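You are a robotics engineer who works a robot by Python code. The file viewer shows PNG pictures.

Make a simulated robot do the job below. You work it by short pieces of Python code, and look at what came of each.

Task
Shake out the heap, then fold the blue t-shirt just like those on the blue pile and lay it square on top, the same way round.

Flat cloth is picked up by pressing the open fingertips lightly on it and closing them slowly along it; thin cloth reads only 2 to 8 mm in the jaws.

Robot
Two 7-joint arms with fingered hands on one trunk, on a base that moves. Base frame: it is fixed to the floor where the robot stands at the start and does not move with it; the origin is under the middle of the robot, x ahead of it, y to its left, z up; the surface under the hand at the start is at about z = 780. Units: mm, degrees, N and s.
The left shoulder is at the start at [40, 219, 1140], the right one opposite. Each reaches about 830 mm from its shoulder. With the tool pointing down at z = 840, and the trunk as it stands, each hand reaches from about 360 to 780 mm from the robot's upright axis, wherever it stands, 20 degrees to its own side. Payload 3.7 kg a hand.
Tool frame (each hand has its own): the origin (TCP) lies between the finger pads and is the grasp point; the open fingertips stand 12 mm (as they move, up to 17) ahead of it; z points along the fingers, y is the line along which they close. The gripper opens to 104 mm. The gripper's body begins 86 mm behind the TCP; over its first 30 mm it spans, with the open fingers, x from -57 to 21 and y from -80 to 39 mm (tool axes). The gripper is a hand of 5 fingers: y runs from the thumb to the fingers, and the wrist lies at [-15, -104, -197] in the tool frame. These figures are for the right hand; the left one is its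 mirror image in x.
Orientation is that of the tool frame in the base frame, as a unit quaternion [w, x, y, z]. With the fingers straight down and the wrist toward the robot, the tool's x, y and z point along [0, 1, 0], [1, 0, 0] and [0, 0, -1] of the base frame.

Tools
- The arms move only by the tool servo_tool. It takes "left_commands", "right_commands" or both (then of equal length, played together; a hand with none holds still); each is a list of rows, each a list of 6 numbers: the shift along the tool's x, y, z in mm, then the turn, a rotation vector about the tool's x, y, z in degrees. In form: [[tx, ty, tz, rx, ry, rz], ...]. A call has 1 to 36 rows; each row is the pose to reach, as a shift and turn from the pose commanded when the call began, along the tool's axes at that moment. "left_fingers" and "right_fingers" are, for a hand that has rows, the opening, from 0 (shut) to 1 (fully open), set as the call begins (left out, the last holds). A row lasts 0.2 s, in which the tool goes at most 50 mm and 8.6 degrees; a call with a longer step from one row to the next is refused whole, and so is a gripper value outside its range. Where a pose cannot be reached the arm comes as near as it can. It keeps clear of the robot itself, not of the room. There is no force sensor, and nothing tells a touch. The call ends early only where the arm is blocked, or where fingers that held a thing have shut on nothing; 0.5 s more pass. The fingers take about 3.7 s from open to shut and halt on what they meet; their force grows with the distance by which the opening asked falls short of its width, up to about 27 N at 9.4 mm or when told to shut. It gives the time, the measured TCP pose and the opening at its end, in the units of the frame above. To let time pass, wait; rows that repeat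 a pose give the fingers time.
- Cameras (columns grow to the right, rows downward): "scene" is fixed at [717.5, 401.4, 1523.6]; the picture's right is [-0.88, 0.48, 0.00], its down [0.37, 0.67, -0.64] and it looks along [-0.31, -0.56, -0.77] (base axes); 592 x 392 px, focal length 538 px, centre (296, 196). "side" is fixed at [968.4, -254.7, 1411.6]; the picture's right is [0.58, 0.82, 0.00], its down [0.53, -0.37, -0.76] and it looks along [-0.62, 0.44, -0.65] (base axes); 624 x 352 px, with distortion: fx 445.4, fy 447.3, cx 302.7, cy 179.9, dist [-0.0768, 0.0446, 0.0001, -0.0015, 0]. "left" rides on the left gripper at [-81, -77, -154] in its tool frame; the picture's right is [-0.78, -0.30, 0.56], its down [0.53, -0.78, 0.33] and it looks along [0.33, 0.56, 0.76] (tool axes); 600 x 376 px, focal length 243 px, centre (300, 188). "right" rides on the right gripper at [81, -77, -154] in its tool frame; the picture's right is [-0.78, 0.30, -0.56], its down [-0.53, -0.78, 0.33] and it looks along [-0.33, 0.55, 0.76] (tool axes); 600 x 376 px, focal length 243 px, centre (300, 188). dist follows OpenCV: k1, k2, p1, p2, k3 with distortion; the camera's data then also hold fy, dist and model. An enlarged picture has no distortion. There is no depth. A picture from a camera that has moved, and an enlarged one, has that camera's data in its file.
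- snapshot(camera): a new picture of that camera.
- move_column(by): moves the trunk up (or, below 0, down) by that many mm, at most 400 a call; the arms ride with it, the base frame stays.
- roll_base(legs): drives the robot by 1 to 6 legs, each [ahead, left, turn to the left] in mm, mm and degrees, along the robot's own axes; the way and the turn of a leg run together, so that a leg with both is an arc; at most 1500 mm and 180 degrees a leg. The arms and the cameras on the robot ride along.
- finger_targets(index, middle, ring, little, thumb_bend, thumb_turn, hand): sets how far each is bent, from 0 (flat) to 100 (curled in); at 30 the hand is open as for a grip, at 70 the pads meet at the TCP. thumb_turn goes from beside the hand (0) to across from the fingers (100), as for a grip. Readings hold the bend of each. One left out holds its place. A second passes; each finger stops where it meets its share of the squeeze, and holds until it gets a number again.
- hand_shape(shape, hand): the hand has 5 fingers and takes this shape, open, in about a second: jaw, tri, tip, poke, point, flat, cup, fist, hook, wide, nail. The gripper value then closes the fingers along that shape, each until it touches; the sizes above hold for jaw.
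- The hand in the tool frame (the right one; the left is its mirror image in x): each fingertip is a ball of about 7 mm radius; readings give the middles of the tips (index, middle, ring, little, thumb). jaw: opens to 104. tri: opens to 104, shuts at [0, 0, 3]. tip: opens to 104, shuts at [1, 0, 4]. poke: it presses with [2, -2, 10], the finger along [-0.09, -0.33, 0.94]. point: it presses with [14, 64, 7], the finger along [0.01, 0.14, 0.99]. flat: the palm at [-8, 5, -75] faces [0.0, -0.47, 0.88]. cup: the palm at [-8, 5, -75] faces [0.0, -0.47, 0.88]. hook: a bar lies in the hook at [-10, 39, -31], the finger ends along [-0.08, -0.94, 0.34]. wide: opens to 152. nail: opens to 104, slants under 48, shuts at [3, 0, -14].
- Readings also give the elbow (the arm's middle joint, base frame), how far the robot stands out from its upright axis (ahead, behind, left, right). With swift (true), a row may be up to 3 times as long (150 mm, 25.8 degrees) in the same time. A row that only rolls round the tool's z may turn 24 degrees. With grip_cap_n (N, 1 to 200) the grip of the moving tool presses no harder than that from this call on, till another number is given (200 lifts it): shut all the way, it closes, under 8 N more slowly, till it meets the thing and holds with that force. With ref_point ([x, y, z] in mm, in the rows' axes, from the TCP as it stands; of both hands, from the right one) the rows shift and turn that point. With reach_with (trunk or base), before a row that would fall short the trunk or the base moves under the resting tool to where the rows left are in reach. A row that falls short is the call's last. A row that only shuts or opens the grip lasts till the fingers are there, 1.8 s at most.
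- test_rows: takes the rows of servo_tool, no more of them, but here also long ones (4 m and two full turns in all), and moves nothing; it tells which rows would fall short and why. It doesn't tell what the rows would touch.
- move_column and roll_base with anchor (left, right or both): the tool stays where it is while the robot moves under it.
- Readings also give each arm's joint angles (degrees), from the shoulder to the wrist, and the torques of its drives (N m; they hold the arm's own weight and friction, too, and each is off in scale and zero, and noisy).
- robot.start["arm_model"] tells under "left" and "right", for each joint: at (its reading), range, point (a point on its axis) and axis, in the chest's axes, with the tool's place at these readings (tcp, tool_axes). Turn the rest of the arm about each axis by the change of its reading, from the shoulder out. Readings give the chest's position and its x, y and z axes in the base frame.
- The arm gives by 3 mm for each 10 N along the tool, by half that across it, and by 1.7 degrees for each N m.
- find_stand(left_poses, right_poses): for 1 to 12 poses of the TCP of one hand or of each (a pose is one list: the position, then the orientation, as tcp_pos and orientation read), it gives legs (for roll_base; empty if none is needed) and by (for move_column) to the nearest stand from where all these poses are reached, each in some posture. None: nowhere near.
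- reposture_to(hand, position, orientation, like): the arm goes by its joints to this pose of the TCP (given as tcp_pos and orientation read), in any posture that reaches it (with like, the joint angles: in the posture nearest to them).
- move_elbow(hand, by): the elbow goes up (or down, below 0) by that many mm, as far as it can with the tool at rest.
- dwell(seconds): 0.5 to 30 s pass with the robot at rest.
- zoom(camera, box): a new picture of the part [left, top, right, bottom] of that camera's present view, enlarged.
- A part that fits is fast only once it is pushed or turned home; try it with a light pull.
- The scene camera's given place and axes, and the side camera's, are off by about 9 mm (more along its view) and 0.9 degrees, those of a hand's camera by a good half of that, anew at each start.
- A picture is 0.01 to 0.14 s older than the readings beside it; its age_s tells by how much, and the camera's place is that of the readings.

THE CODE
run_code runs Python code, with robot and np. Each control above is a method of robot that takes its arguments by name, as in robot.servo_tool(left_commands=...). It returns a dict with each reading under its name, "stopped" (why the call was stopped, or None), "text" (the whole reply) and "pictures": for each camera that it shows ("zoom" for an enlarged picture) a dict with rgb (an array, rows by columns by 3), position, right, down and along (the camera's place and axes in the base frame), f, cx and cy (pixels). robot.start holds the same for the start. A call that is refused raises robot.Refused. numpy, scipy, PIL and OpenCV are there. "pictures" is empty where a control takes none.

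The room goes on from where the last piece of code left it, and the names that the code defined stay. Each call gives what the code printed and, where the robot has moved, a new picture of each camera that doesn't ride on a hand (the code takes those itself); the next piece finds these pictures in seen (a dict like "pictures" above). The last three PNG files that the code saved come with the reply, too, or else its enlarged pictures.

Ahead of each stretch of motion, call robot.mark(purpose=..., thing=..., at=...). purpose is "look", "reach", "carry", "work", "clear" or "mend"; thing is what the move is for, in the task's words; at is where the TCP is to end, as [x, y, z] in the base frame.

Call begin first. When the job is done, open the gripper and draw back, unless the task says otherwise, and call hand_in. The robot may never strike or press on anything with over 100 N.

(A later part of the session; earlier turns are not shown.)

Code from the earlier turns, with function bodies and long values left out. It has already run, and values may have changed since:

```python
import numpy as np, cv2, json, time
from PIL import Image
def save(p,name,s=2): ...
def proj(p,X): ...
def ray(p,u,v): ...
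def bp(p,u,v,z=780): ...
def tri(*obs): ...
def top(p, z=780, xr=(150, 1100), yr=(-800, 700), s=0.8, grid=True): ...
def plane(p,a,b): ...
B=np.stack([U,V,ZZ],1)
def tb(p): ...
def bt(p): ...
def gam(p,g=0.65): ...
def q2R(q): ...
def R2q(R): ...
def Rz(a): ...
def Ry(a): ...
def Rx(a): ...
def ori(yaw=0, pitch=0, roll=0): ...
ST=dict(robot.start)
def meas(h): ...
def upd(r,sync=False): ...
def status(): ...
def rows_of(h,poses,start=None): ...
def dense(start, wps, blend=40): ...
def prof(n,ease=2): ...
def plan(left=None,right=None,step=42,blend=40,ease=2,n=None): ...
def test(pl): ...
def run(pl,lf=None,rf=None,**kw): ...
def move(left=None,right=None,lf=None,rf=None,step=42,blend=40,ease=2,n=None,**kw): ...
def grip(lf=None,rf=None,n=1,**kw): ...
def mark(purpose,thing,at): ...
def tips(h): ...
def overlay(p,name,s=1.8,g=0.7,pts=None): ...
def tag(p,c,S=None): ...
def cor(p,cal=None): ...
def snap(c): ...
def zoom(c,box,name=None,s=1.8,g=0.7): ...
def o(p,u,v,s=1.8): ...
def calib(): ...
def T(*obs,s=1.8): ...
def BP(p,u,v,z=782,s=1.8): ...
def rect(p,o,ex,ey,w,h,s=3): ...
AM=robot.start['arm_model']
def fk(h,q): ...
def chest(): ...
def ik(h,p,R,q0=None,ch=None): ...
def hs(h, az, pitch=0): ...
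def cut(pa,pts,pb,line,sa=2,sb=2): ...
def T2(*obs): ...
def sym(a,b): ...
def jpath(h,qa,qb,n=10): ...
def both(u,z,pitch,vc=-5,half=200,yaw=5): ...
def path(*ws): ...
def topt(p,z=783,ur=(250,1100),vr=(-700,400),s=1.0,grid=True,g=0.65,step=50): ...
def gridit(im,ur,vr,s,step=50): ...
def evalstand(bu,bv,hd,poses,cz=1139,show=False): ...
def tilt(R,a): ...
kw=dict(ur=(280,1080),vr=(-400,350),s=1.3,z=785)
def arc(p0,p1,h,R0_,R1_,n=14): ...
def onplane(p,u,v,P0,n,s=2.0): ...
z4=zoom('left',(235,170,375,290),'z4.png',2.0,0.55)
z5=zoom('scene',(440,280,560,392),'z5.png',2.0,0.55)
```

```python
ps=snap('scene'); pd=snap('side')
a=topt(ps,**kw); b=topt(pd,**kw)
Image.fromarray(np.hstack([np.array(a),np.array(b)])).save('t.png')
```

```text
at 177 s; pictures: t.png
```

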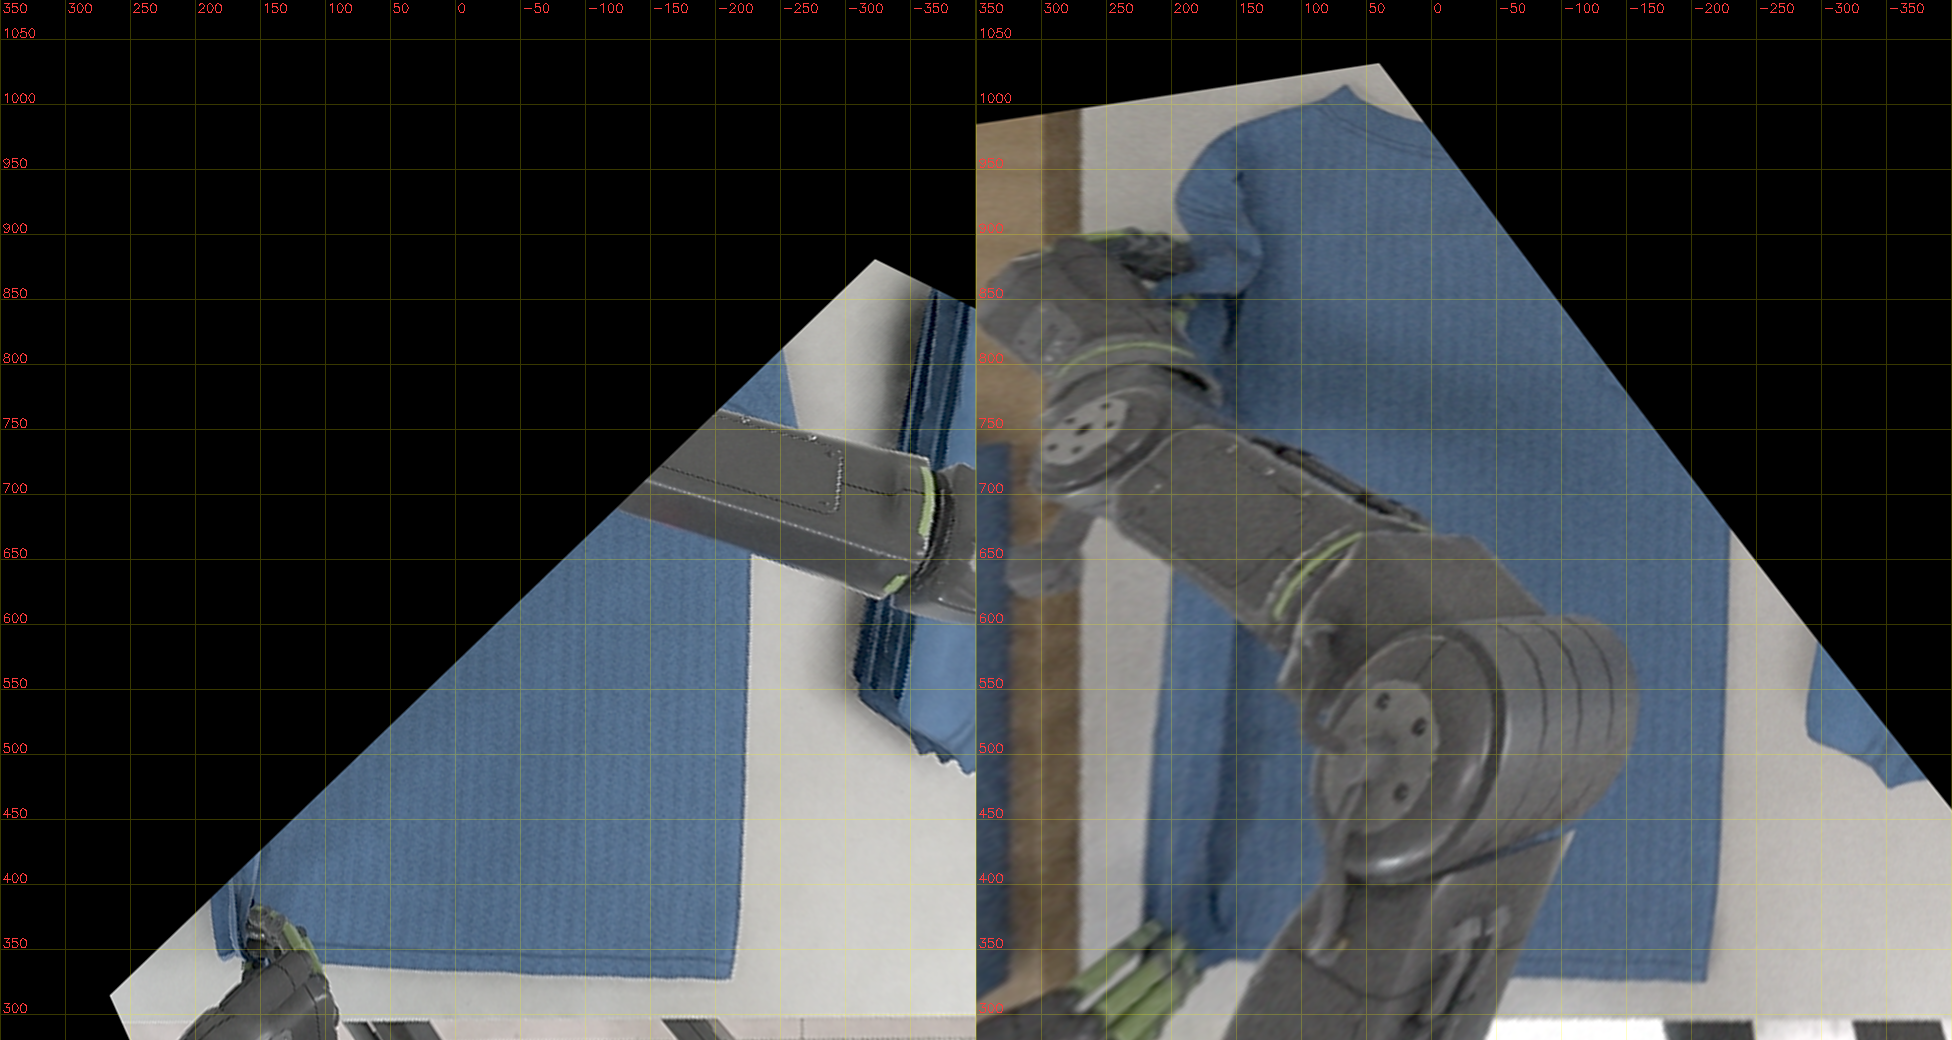

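```python
mark('work','blue t-shirt left side',(352,135,866))
pl=plan(left=[(np.array([352,138,866.]),ori(-85,-8))],right=[(np.array([858,112,882.]),ori(50,25))],step=22)
r=test(pl); print(r['text'][:100])
if 'every row' in r['text']:
    r=run(pl); status(); print(np.round(ST['left_fingertips'],1))
    pl_=snap('left'); pr_=snap('right')
    a=np.hstack([cv2.resize(gam(pl_,0.7),None,fx=1.5,fy=1.5),cv2.resize(gam(pr_,0.7),None,fx=1.5,fy=1.5)])
    Image.fromarray(a).save('h.png')
    z1=zoom('side',(280,100,624,352),'z1.png',2.4)
```

```text
4 rows: every row is in reach
left fingertips at the last pose, as now bent (base frame): [[292.0, 228.0, 858.0], [309.0, 242.0, 861.0], [323.0, 247.0, 864.0], [338.0, 250.0, 877.0], [294.0, 239.0, 862.0]]
right fingertips at the last pose, as now bent (base frame): [[785.0, 365.0, 880.0], [801.0, 356.0, 879.0], [813.0, 347.0, 882.0], [825.0, 339.0, 893.0], [785.0, 352.0, 875.0]]
every row is in reach
left fingertips at the last pose, as now bent (base frame): [[292.0, 228.0, 85
left [353.6 139.2 865.3] cmd [352. 138. 866.] z [-0.01  0.14 -0.99] y [ 0.09 -0.99 -0.14] w 0.0 j [86.0, 27.0, -99.0, 123.0, 100.0, -60.0, -41.0] elb [ 157.  426. 1115.]
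right [857.5 111.8 881.5] cmd [858. 112. 882.] z [ 0.27  0.33 -0.91] y [0.58 0.69 0.43] w 0.0 j [60.0, 73.0, -76.0, 100.0, -155.0, 27.0, -118.0] elb [ 657. -303. 1088.]
t 178.5 base [182. -52.] 47.0 chest [ 187.  -52. 1138.] stopped None
[[ -8.5   7.3   5.4]
 [ 12.4  -0.7   3.8]
 [ 28.1  -0.6   1.4]
 [ 42.6   2.5 -11.8]
 [ -2.2  -2.9   3.9]]
at 179 s; pictures: scene, side, h.png, z1.png
```

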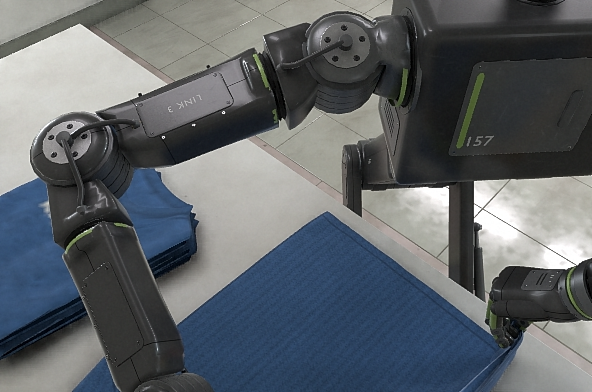

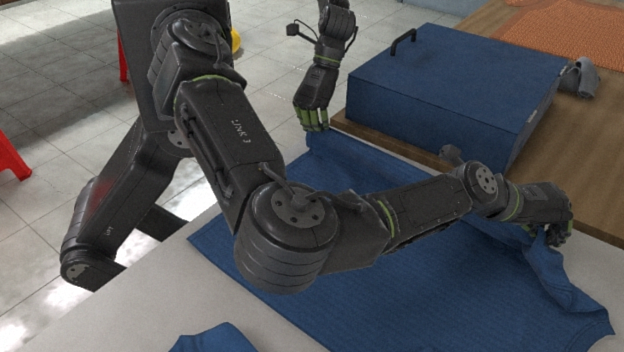

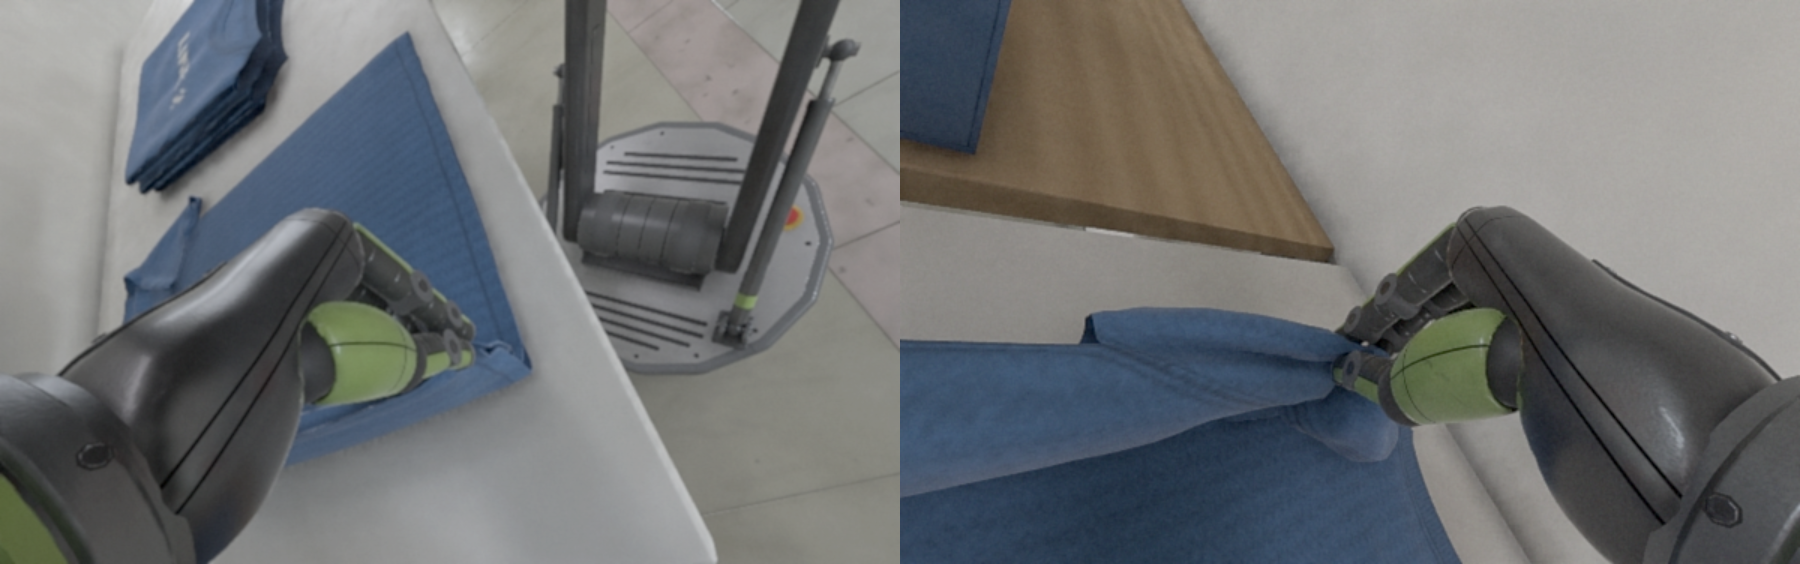

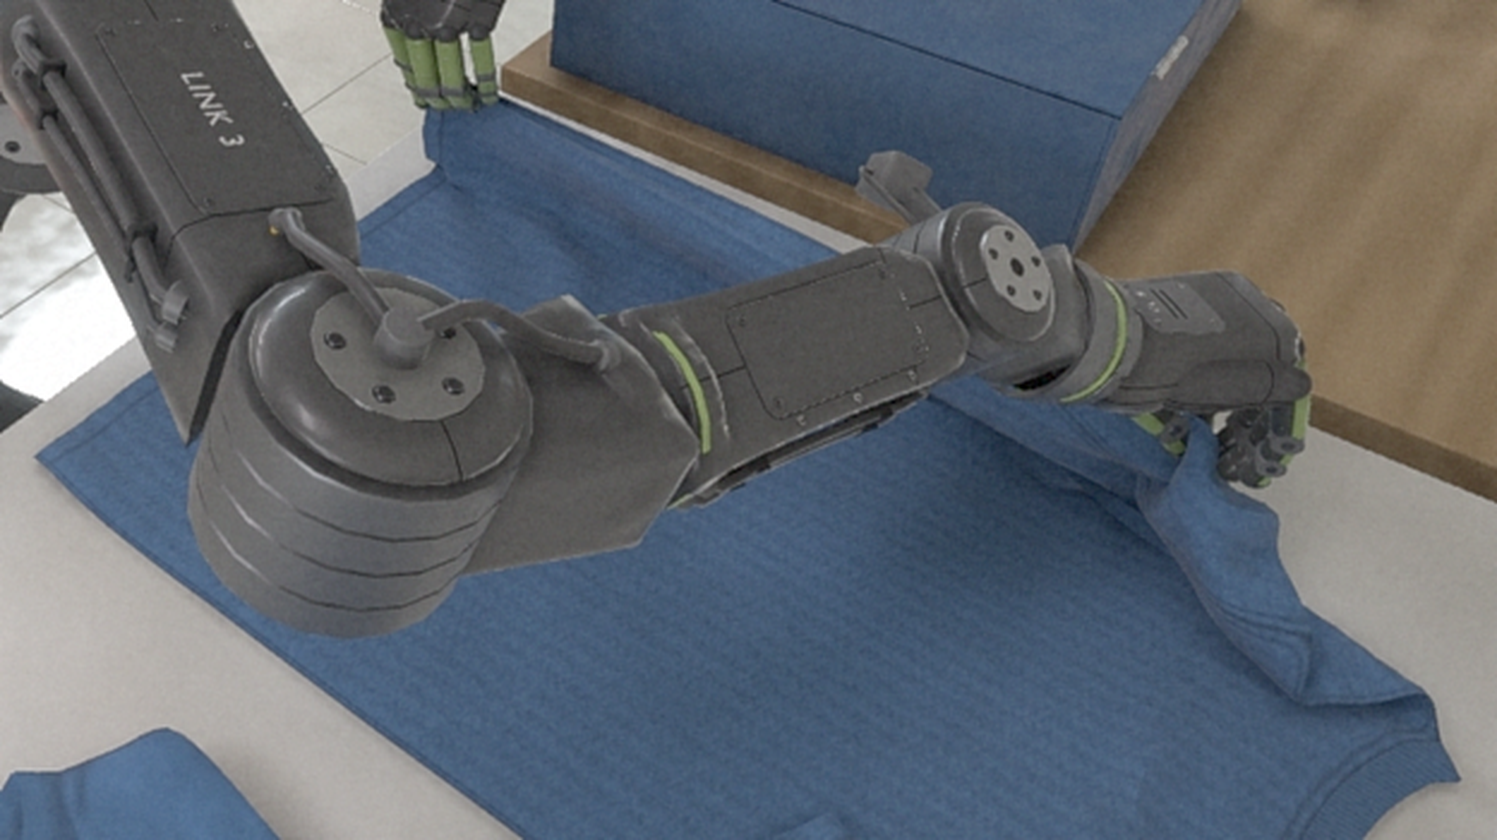

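```python
z4=zoom('left',(180,170,380,320),'z4.png',2.0,0.55)
z3=zoom('right',(0,160,400,376),'z3.png',2.4)
z2=zoom('side',(490,200,624,352),'z2.png',2.2,0.6)
print(np.round(ST['right_fingertips'],1))
```

```text
[[  5.9   3.4   3.6]
 [-13.1   1.6   3.7]
 [-26.5  -0.4   0.4]
 [-42.    2.2 -12.5]
 [  0.7  -9.    3.2]]
at 179 s; pictures: z4.png, z3.png, z2.png
```

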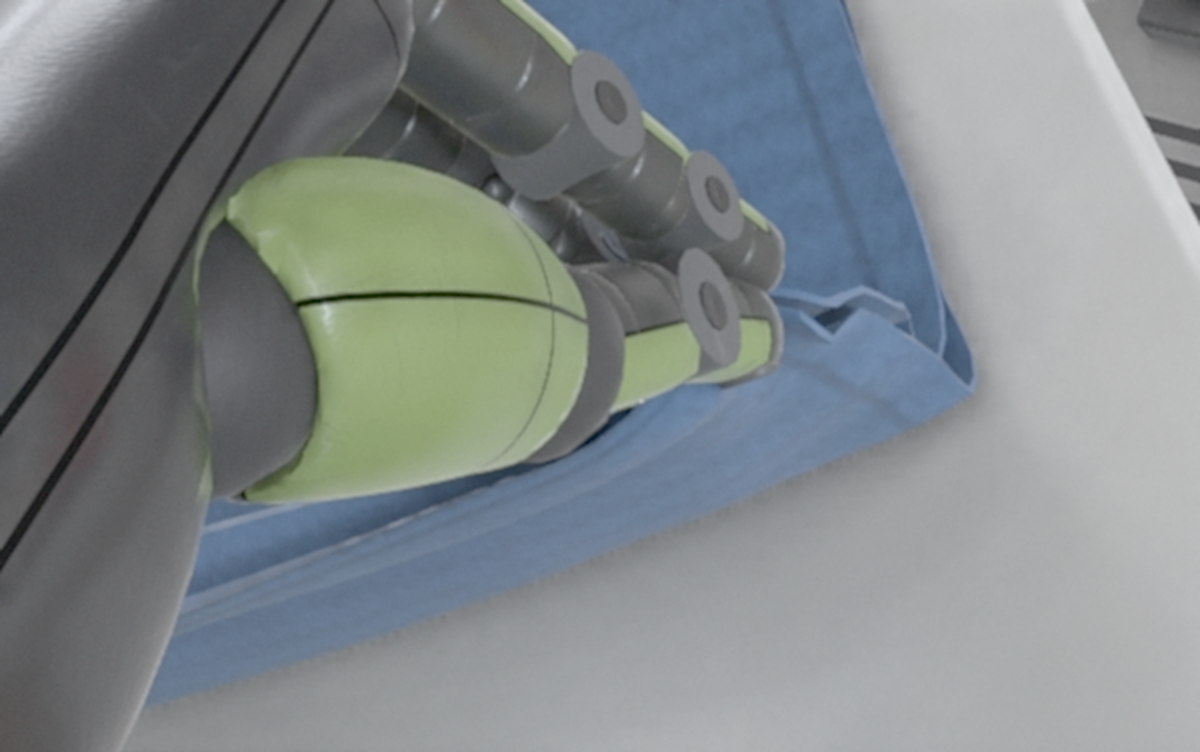

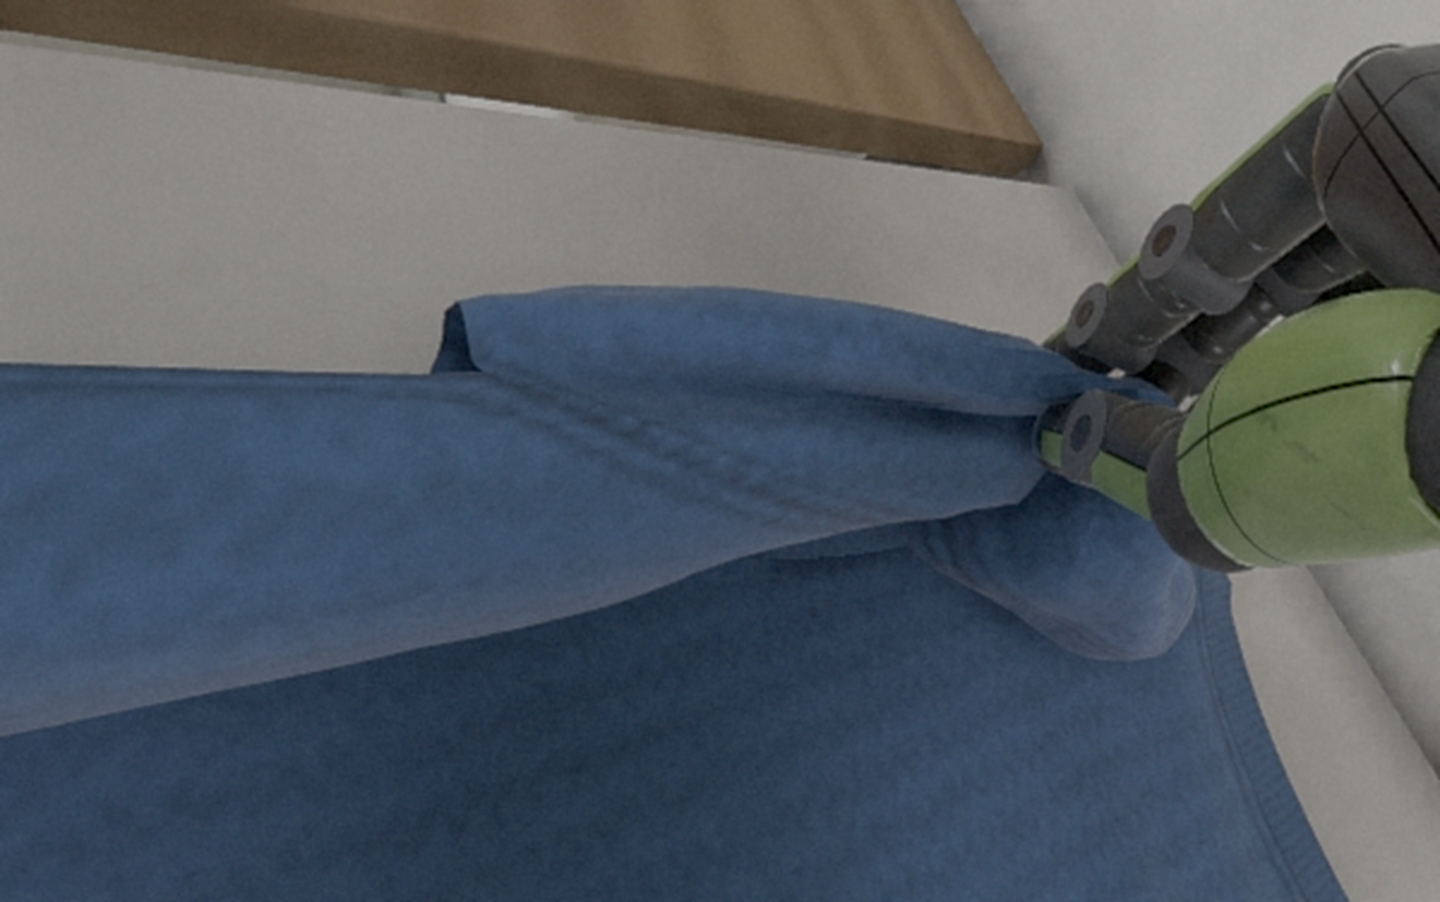

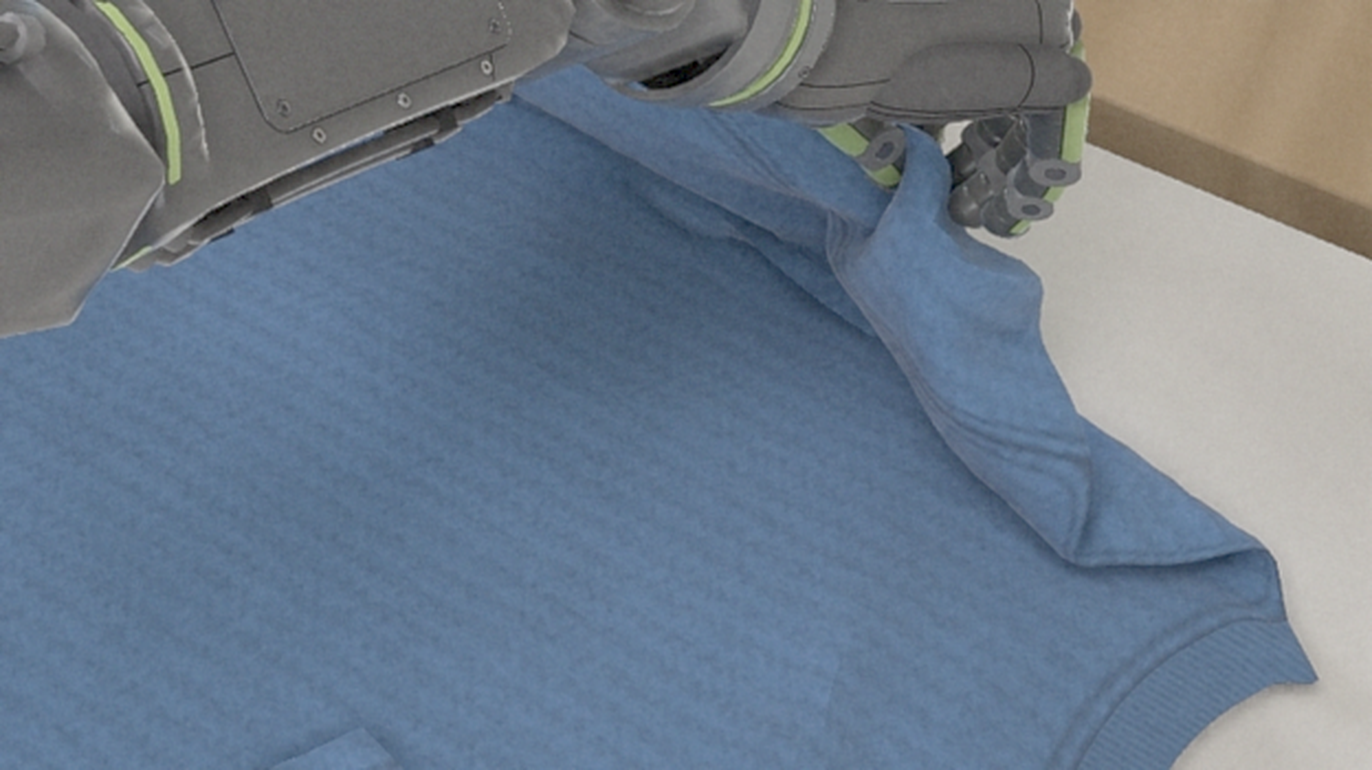

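```python
mark('mend','blue t-shirt left sleeve',(858,215,888))
pl=plan(left=[(np.array([362,160,856.]),ori(-85,-8))],right=[(np.array([858,165,895.]),ori(42,25)),(np.array([856,215,888.]),ori(34,25))],step=25)
r=test(pl); print(r['text'][:60])
if 'every row' in r['text']:
    r=run(pl); status(); print(np.round(ST['left_fingertips'],1))
    z3=zoom('right',(0,140,400,376),'z3.png',2.4)
    z1=zoom('side',(280,100,624,352),'z1.png',2.4)
```

```text
7 rows: every row is in reach
left fingertips at the last pose, as now bent (base frame): [[295.0, 252.0, 848.0], [312.0, 266.0, 851.0], [326.0, 271.0, 854.0], [342.0, 273.0, 867.0], [297.0, 263.0, 852.0]]
right fingertips at the last pose, as now bent (base frame): [[755.0, 464.0, 886.0], [768.0, 451.0, 885.0], [777.0, 439.0, 888.0], [787.0, 427.0, 900.0], [752.0, 451.0, 881.0]]
every row is in reach
left fingertips at the last pose, as n
left [363.7 161.4 855. ] cmd [362. 160. 856.] z [-0.01  0.14 -0.99] y [ 0.09 -0.99 -0.14] w 0.0 j [84.0, 28.0, -99.0, 119.0, 101.0, -61.0, -47.0] elb [ 150.  427. 1108.]
right [856.3 214.4 888.2] cmd [856. 215. 888.] z [ 0.35  0.24 -0.91] y [0.75 0.51 0.42] w 0.0 j [69.0, 52.0, -81.0, 92.0, -164.0, 54.0, -102.0] elb [ 681. -187. 1066.]
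t 181.0 base [182. -52.] 47.0 chest [ 187.  -51. 1138.] stopped None
[[ -8.5   7.3   5.4]
 [ 12.4  -0.7   3.8]
 [ 28.1  -0.6   1.4]
 [ 42.6   2.5 -11.8]
 [ -2.2  -2.9   3.9]]
at 182 s; pictures: scene, side, z3.png, z1.png
```

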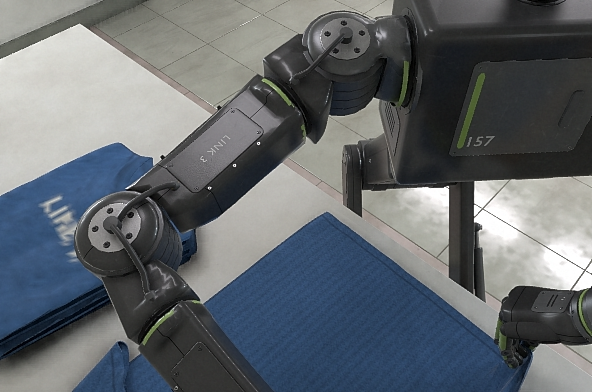

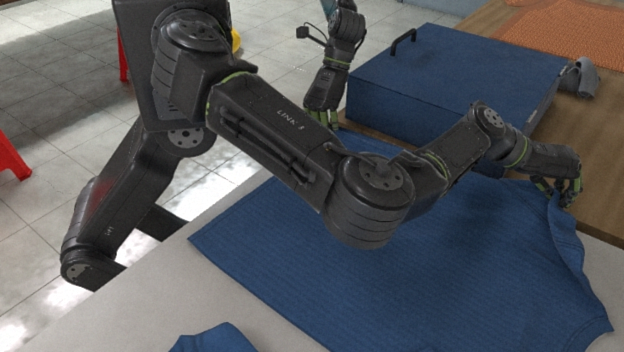

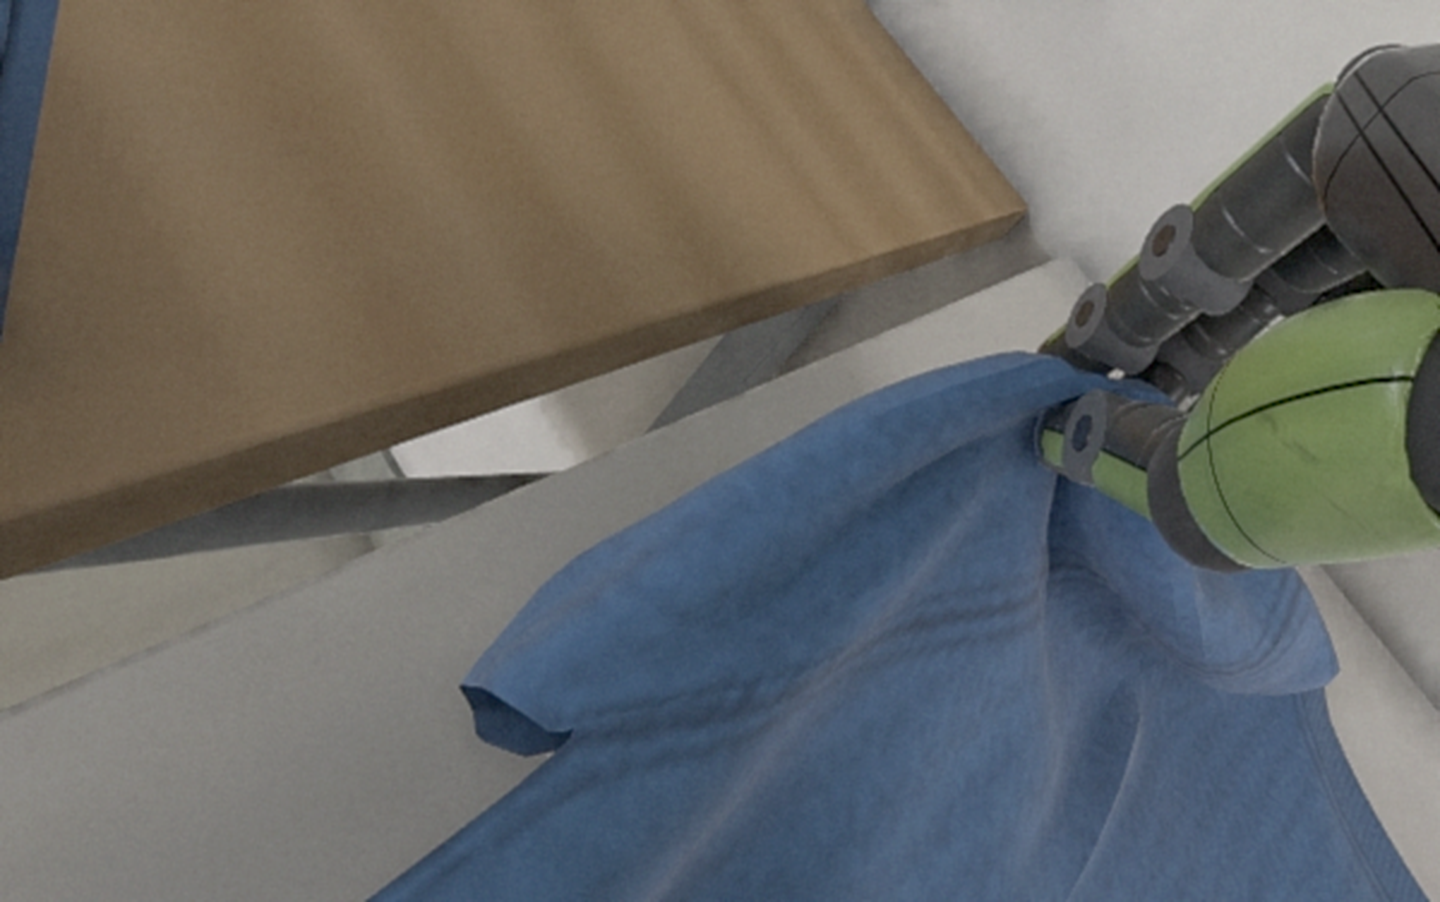

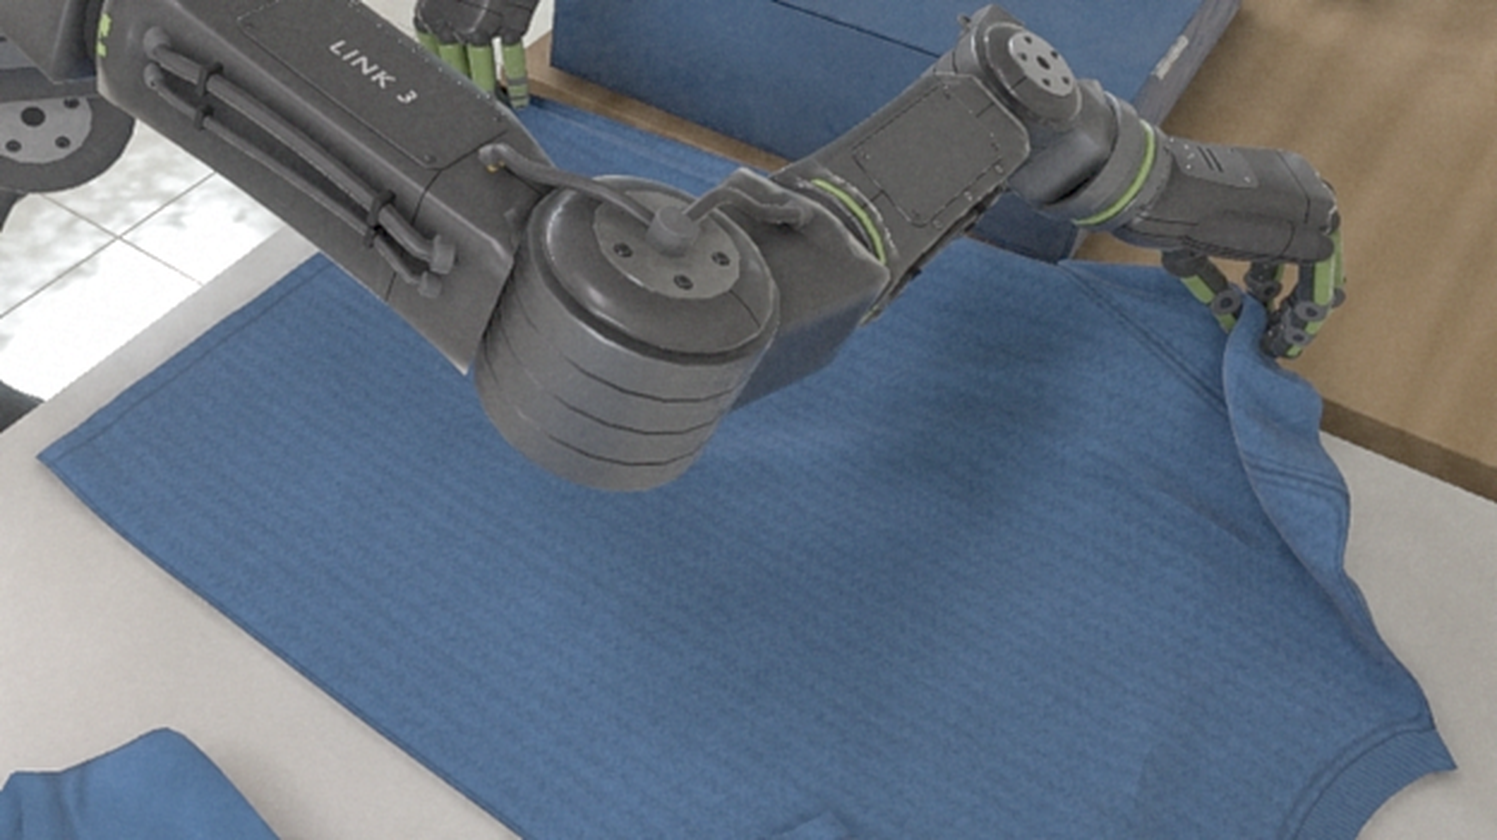

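```python
mark('mend','blue t-shirt left sleeve',(856,160,818))
pl=plan(left=[(np.array([362,158,850.]),ori(-85,-8))],right=[(np.array([856,212,856.]),ori(32,25)),(np.array([856,188,832.]),ori(30,25)),(np.array([856,160,818.]),ori(30,25))],step=18,blend=20)
r=test(pl); print(r['text'][:60])
if 'every row' in r['text']:
    r=run(pl); status(); print(np.round(ST['left_fingertips'],1))
    z3=zoom('right',(0,140,400,376),'z3.png',2.4)
    z1=zoom('side',(400,150,624,352),'z1.png',2.4)
```

```text
8 rows: right hand would fall short: row 4, 5, 6, 7, 8 (row 4: joint 3, 5 at its end (1 is at the shoulder); short by 9.0 mm and 1.0 degrees; another posture of the arm reaches the last pose; with reach_with the robot looks for a place from which the rows are in reach)
left fingertips at the last pose, as now bent (base frame): [[296.0, 250.0, 842.0], [313.0, 264.0, 845.0], [327.0, 269.0, 848.0], [342.0, 272.0, 861.0], [298.0, 261.0, 846.0]]
right fingertips at the last pose, as now bent (base frame): [[771.0, 411.0, 816.0], [784.0, 397.0, 815.0], [792.0, 385.0, 818.0], [801.0, 372.0, 830.0], [768.0, 398.0, 811.0]]
right hand would fall short: row 4, 5, 6, 7, 8 (row 4: joint
at 182 s; pictures: scene, side
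```

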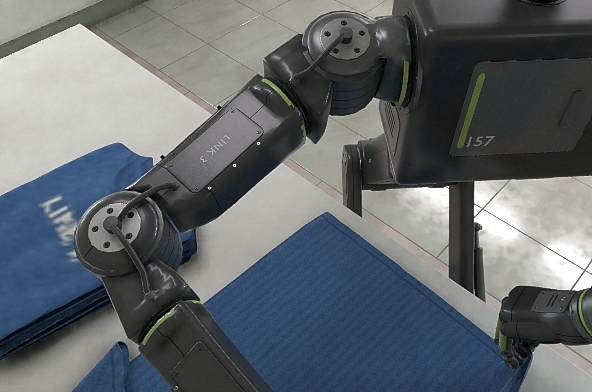

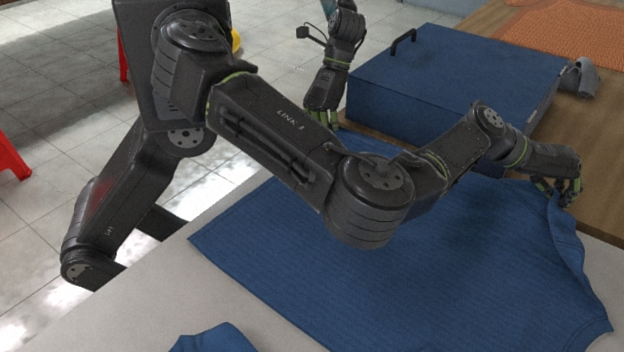

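```python
print(AM['right']['range'])
for yw,pt in [(36,25),(42,25),(48,25),(36,15),(42,15),(30,10)]:
    pl=plan(left=[(np.array([362,158,850.]),ori(-85,-8))],right=[(np.array([856,212,856.]),ori((34+yw)/2,(25+pt)/2)),(np.array([856,188,832.]),ori(yw,pt)),(np.array([856,160,818.]),ori(yw,pt))],step=18,blend=20)
    r=robot.test_rows(**{h+'_commands':rows_of(h,v) for h,v in pl.items()}); print(yw,pt,r['text'][:150].replace('\n',' '))
```

```text
[[-66.0, 170.0], [-23.0, 147.0], [-147.0, 147.0], [2.0, 144.0], [-164.0, 164.0], [-115.0, 115.0], [-172.0, 172.0]]
36 25 right hand would fall short: row 3, 4, 5, 6, 7, 8 (row 3: joint 5 at its end (1 is at the shoulder); short by 12.0 mm and 1.0 degrees; another posture
42 25 right hand would fall short: row 3, 4, 5, 6, 7, 8 (row 3: joint 5 at its end (1 is at the shoulder); short by 15.0 mm and 2.0 degrees; another posture
48 25 right hand would fall short: row 3 (row 3: joint 5 at its end (1 is at the shoulder); short by 7.0 mm and 1.0 degrees; another posture of the arm reac
36 15 every row is in reach left fingertips at the last pose, as now bent (base frame): [[296.0, 250.0, 842.0], [313.0, 264.0, 845.0], [327.0, 269.0, 848.0]
42 15 every row is in reach left fingertips at the last pose, as now bent (base frame): [[296.0, 250.0, 842.0], [313.0, 264.0, 845.0], [327.0, 269.0, 848.0]
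30 10 every row is in reach left fingertips at the last pose, as now bent (base frame): [[296.0, 250.0, 842.0], [313.0, 264.0, 845.0], [327.0, 269.0, 848.0]
at 182 s; pictures: scene, side
```

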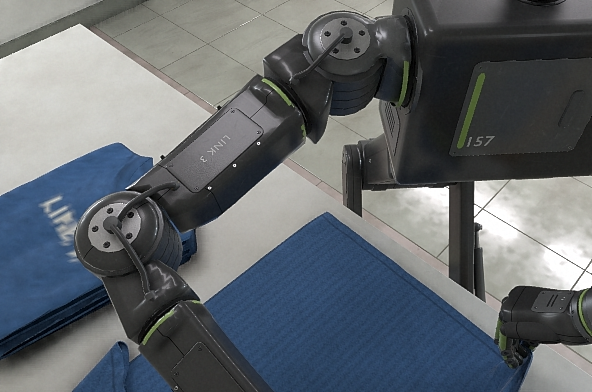

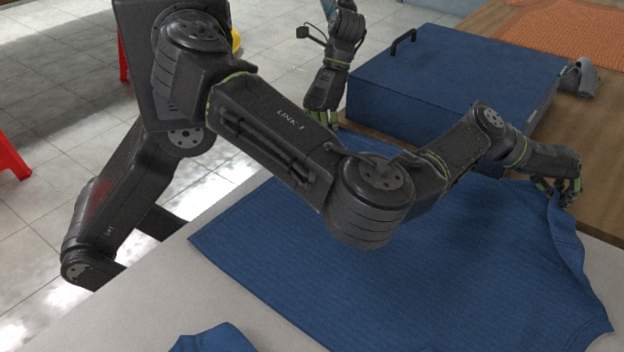

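```python
yw,pt=30,10
pl=plan(left=[(np.array([362,158,850.]),ori(-85,-8))],right=[(np.array([856,212,856.]),ori((34+yw)/2,(25+pt)/2)),(np.array([856,188,832.]),ori(yw,pt)),(np.array([856,160,818.]),ori(yw,pt))],step=18,blend=20)
r=run(pl); status(); print(np.round(ST['left_fingertips'],1))
z3=zoom('right',(0,140,400,376),'z3.png',2.4)
z1=zoom('side',(400,150,624,352),'z1.png',2.4)
```

```text
left [363.8 159.7 849.3] cmd [362. 158. 850.] z [-0.01  0.14 -0.99] y [ 0.09 -0.99 -0.14] w 0.0 j [84.0, 28.0, -99.0, 119.0, 100.0, -61.0, -47.0] elb [ 151.  426. 1105.]
right [856.8 159.8 818.1] cmd [856. 160. 818.] z [ 0.15  0.09 -0.98] y [0.85 0.49 0.17] w 0.0 j [67.0, 54.0, -83.0, 87.0, -148.0, 54.0, -109.0] elb [ 680. -202. 1063.]
t 184.2 base [182. -52.] 47.0 chest [ 187.  -51. 1138.] stopped None
[[ -8.5   7.3   5.4]
 [ 12.4  -0.7   3.8]
 [ 28.1  -0.6   1.4]
 [ 42.6   2.5 -11.8]
 [ -2.2  -2.9   3.9]]
at 185 s; pictures: scene, side, z3.png, z1.png
```

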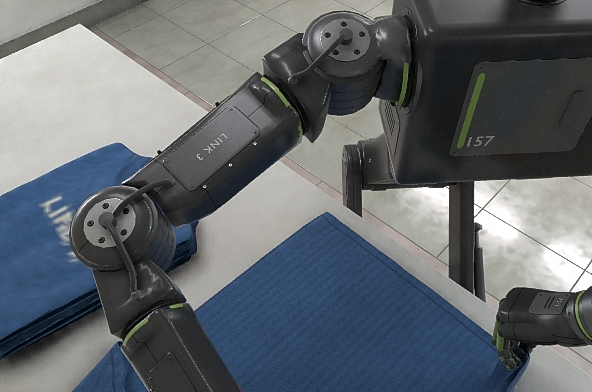

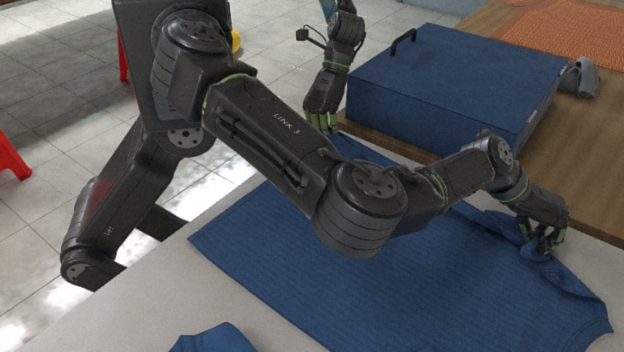

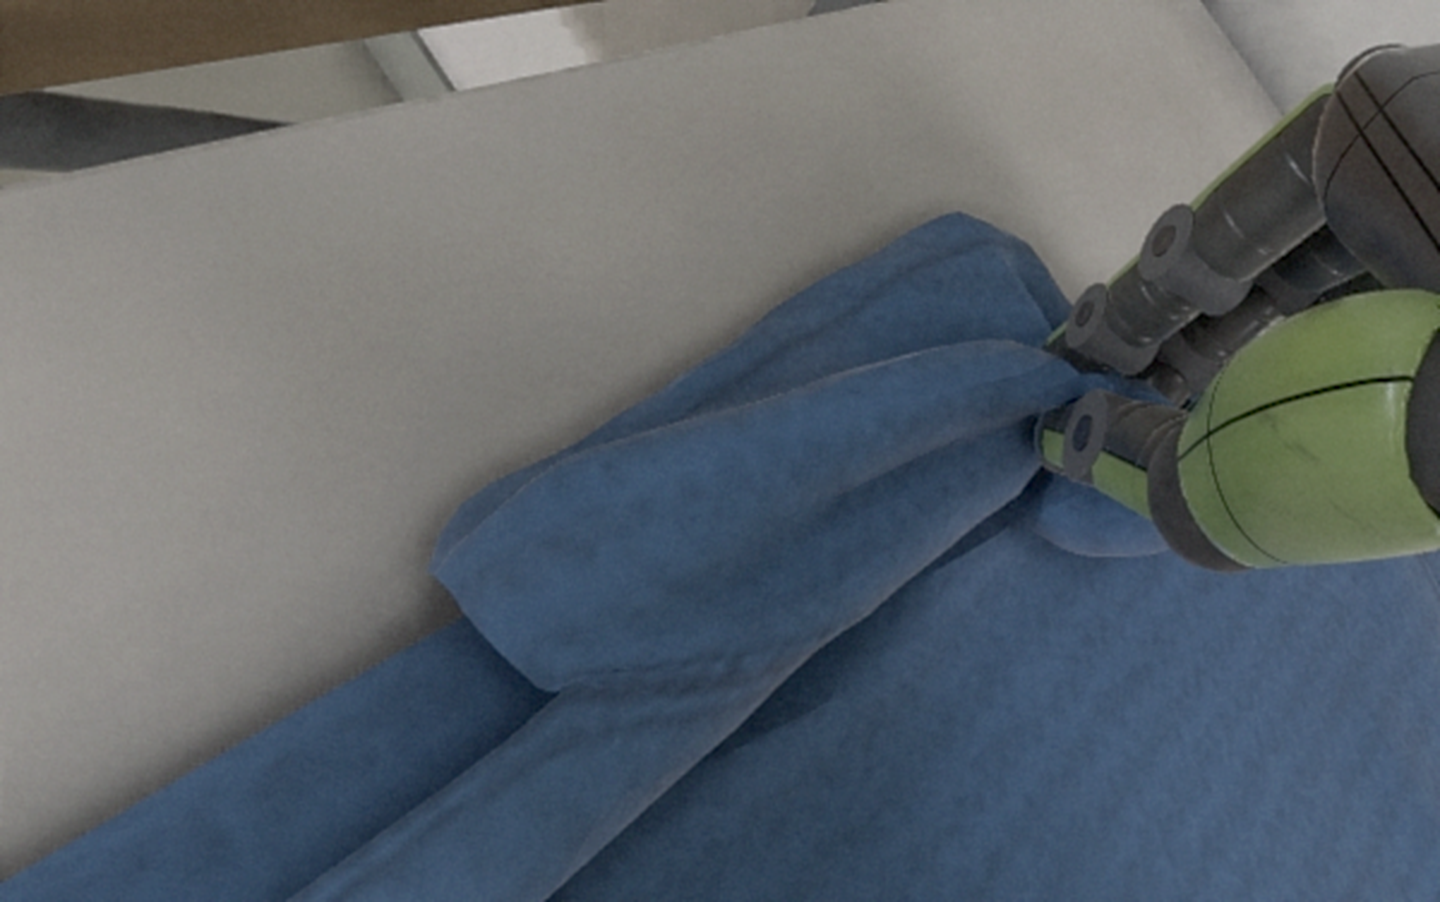

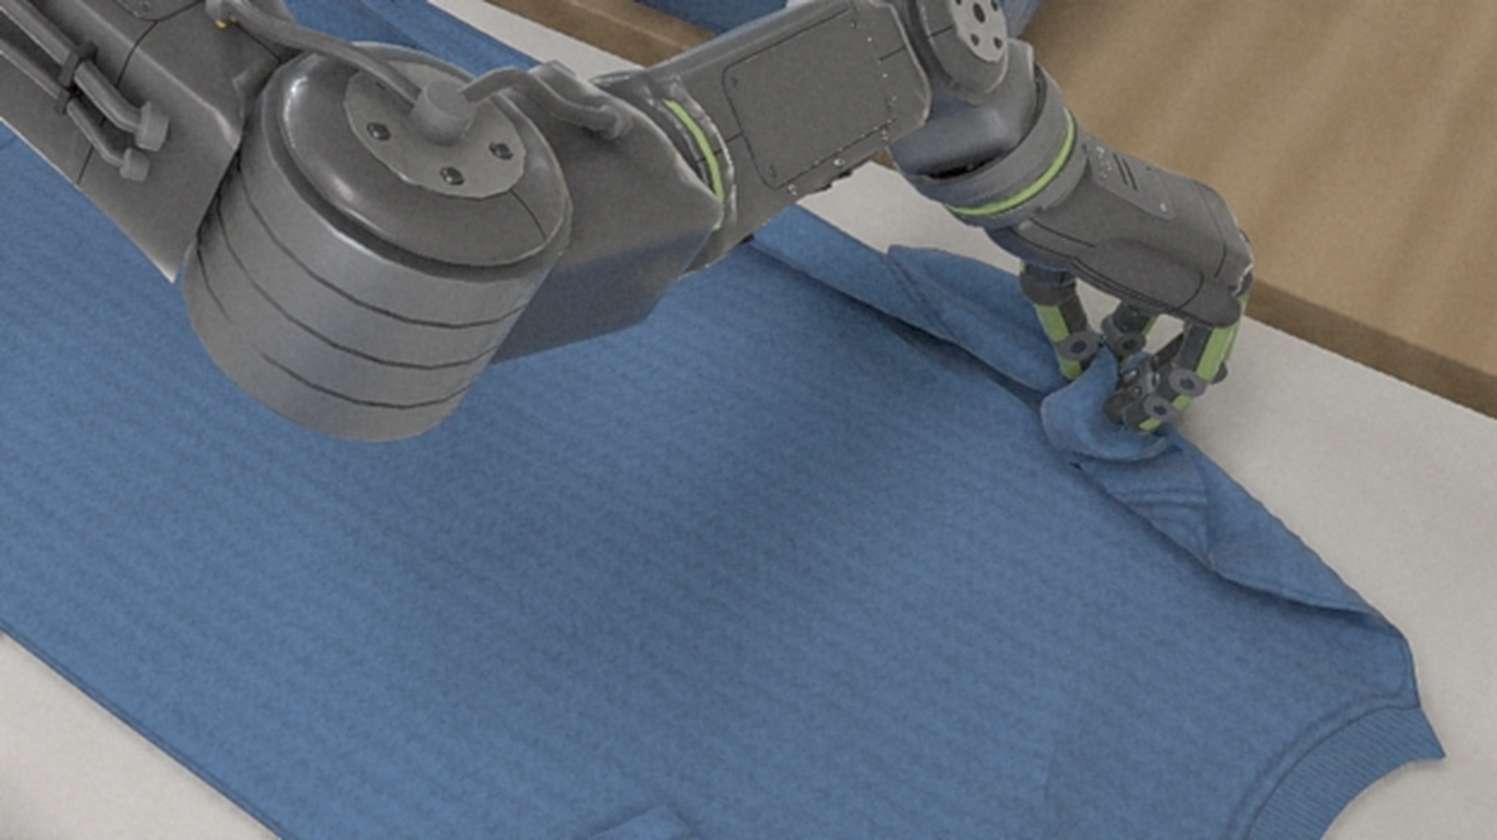

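```python
for uv in [(960,212),(1020,240),(780,305),(580,440),(460,505),(432,568),(555,690),(460,620),(0,880)]:
    print(uv,[BP(z3,*uv,z=zz,s=2.4).round().tolist() for zz in (784,795,810)])
pr_=snap('right')
Image.fromarray(np.array(topt(pr_,z=785,ur=(650,1000),vr=(50,330),s=3,step=25))).save('t.png')
z5=zoom('right',(200,150,340,270),'z5.png',2.2,0.55)
```

```text
(960, 212) [[887.0, 212.0, 784.0], [876.0, 210.0, 795.0], [862.0, 207.0, 810.0]]
(1020, 240) [[899.0, 197.0, 784.0], [888.0, 196.0, 795.0], [873.0, 195.0, 810.0]]
(780, 305) [[828.0, 211.0, 784.0], [822.0, 209.0, 795.0], [813.0, 207.0, 810.0]]
(580, 440) [[782.0, 206.0, 784.0], [779.0, 204.0, 795.0], [774.0, 202.0, 810.0]]
(460, 505) [[763.0, 206.0, 784.0], [761.0, 204.0, 795.0], [758.0, 202.0, 810.0]]
(432, 568) [[756.0, 200.0, 784.0], [754.0, 198.0, 795.0], [752.0, 197.0, 810.0]]
(555, 690) [[761.0, 174.0, 784.0], [759.0, 174.0, 795.0], [756.0, 175.0, 810.0]]
(460, 620) [[756.0, 191.0, 784.0], [754.0, 190.0, 795.0], [751.0, 189.0, 810.0]]
(0, 880) [[711.0, 194.0, 784.0], [712.0, 193.0, 795.0], [713.0, 191.0, 810.0]]
at 185 s; pictures: t.png, z5.png
```

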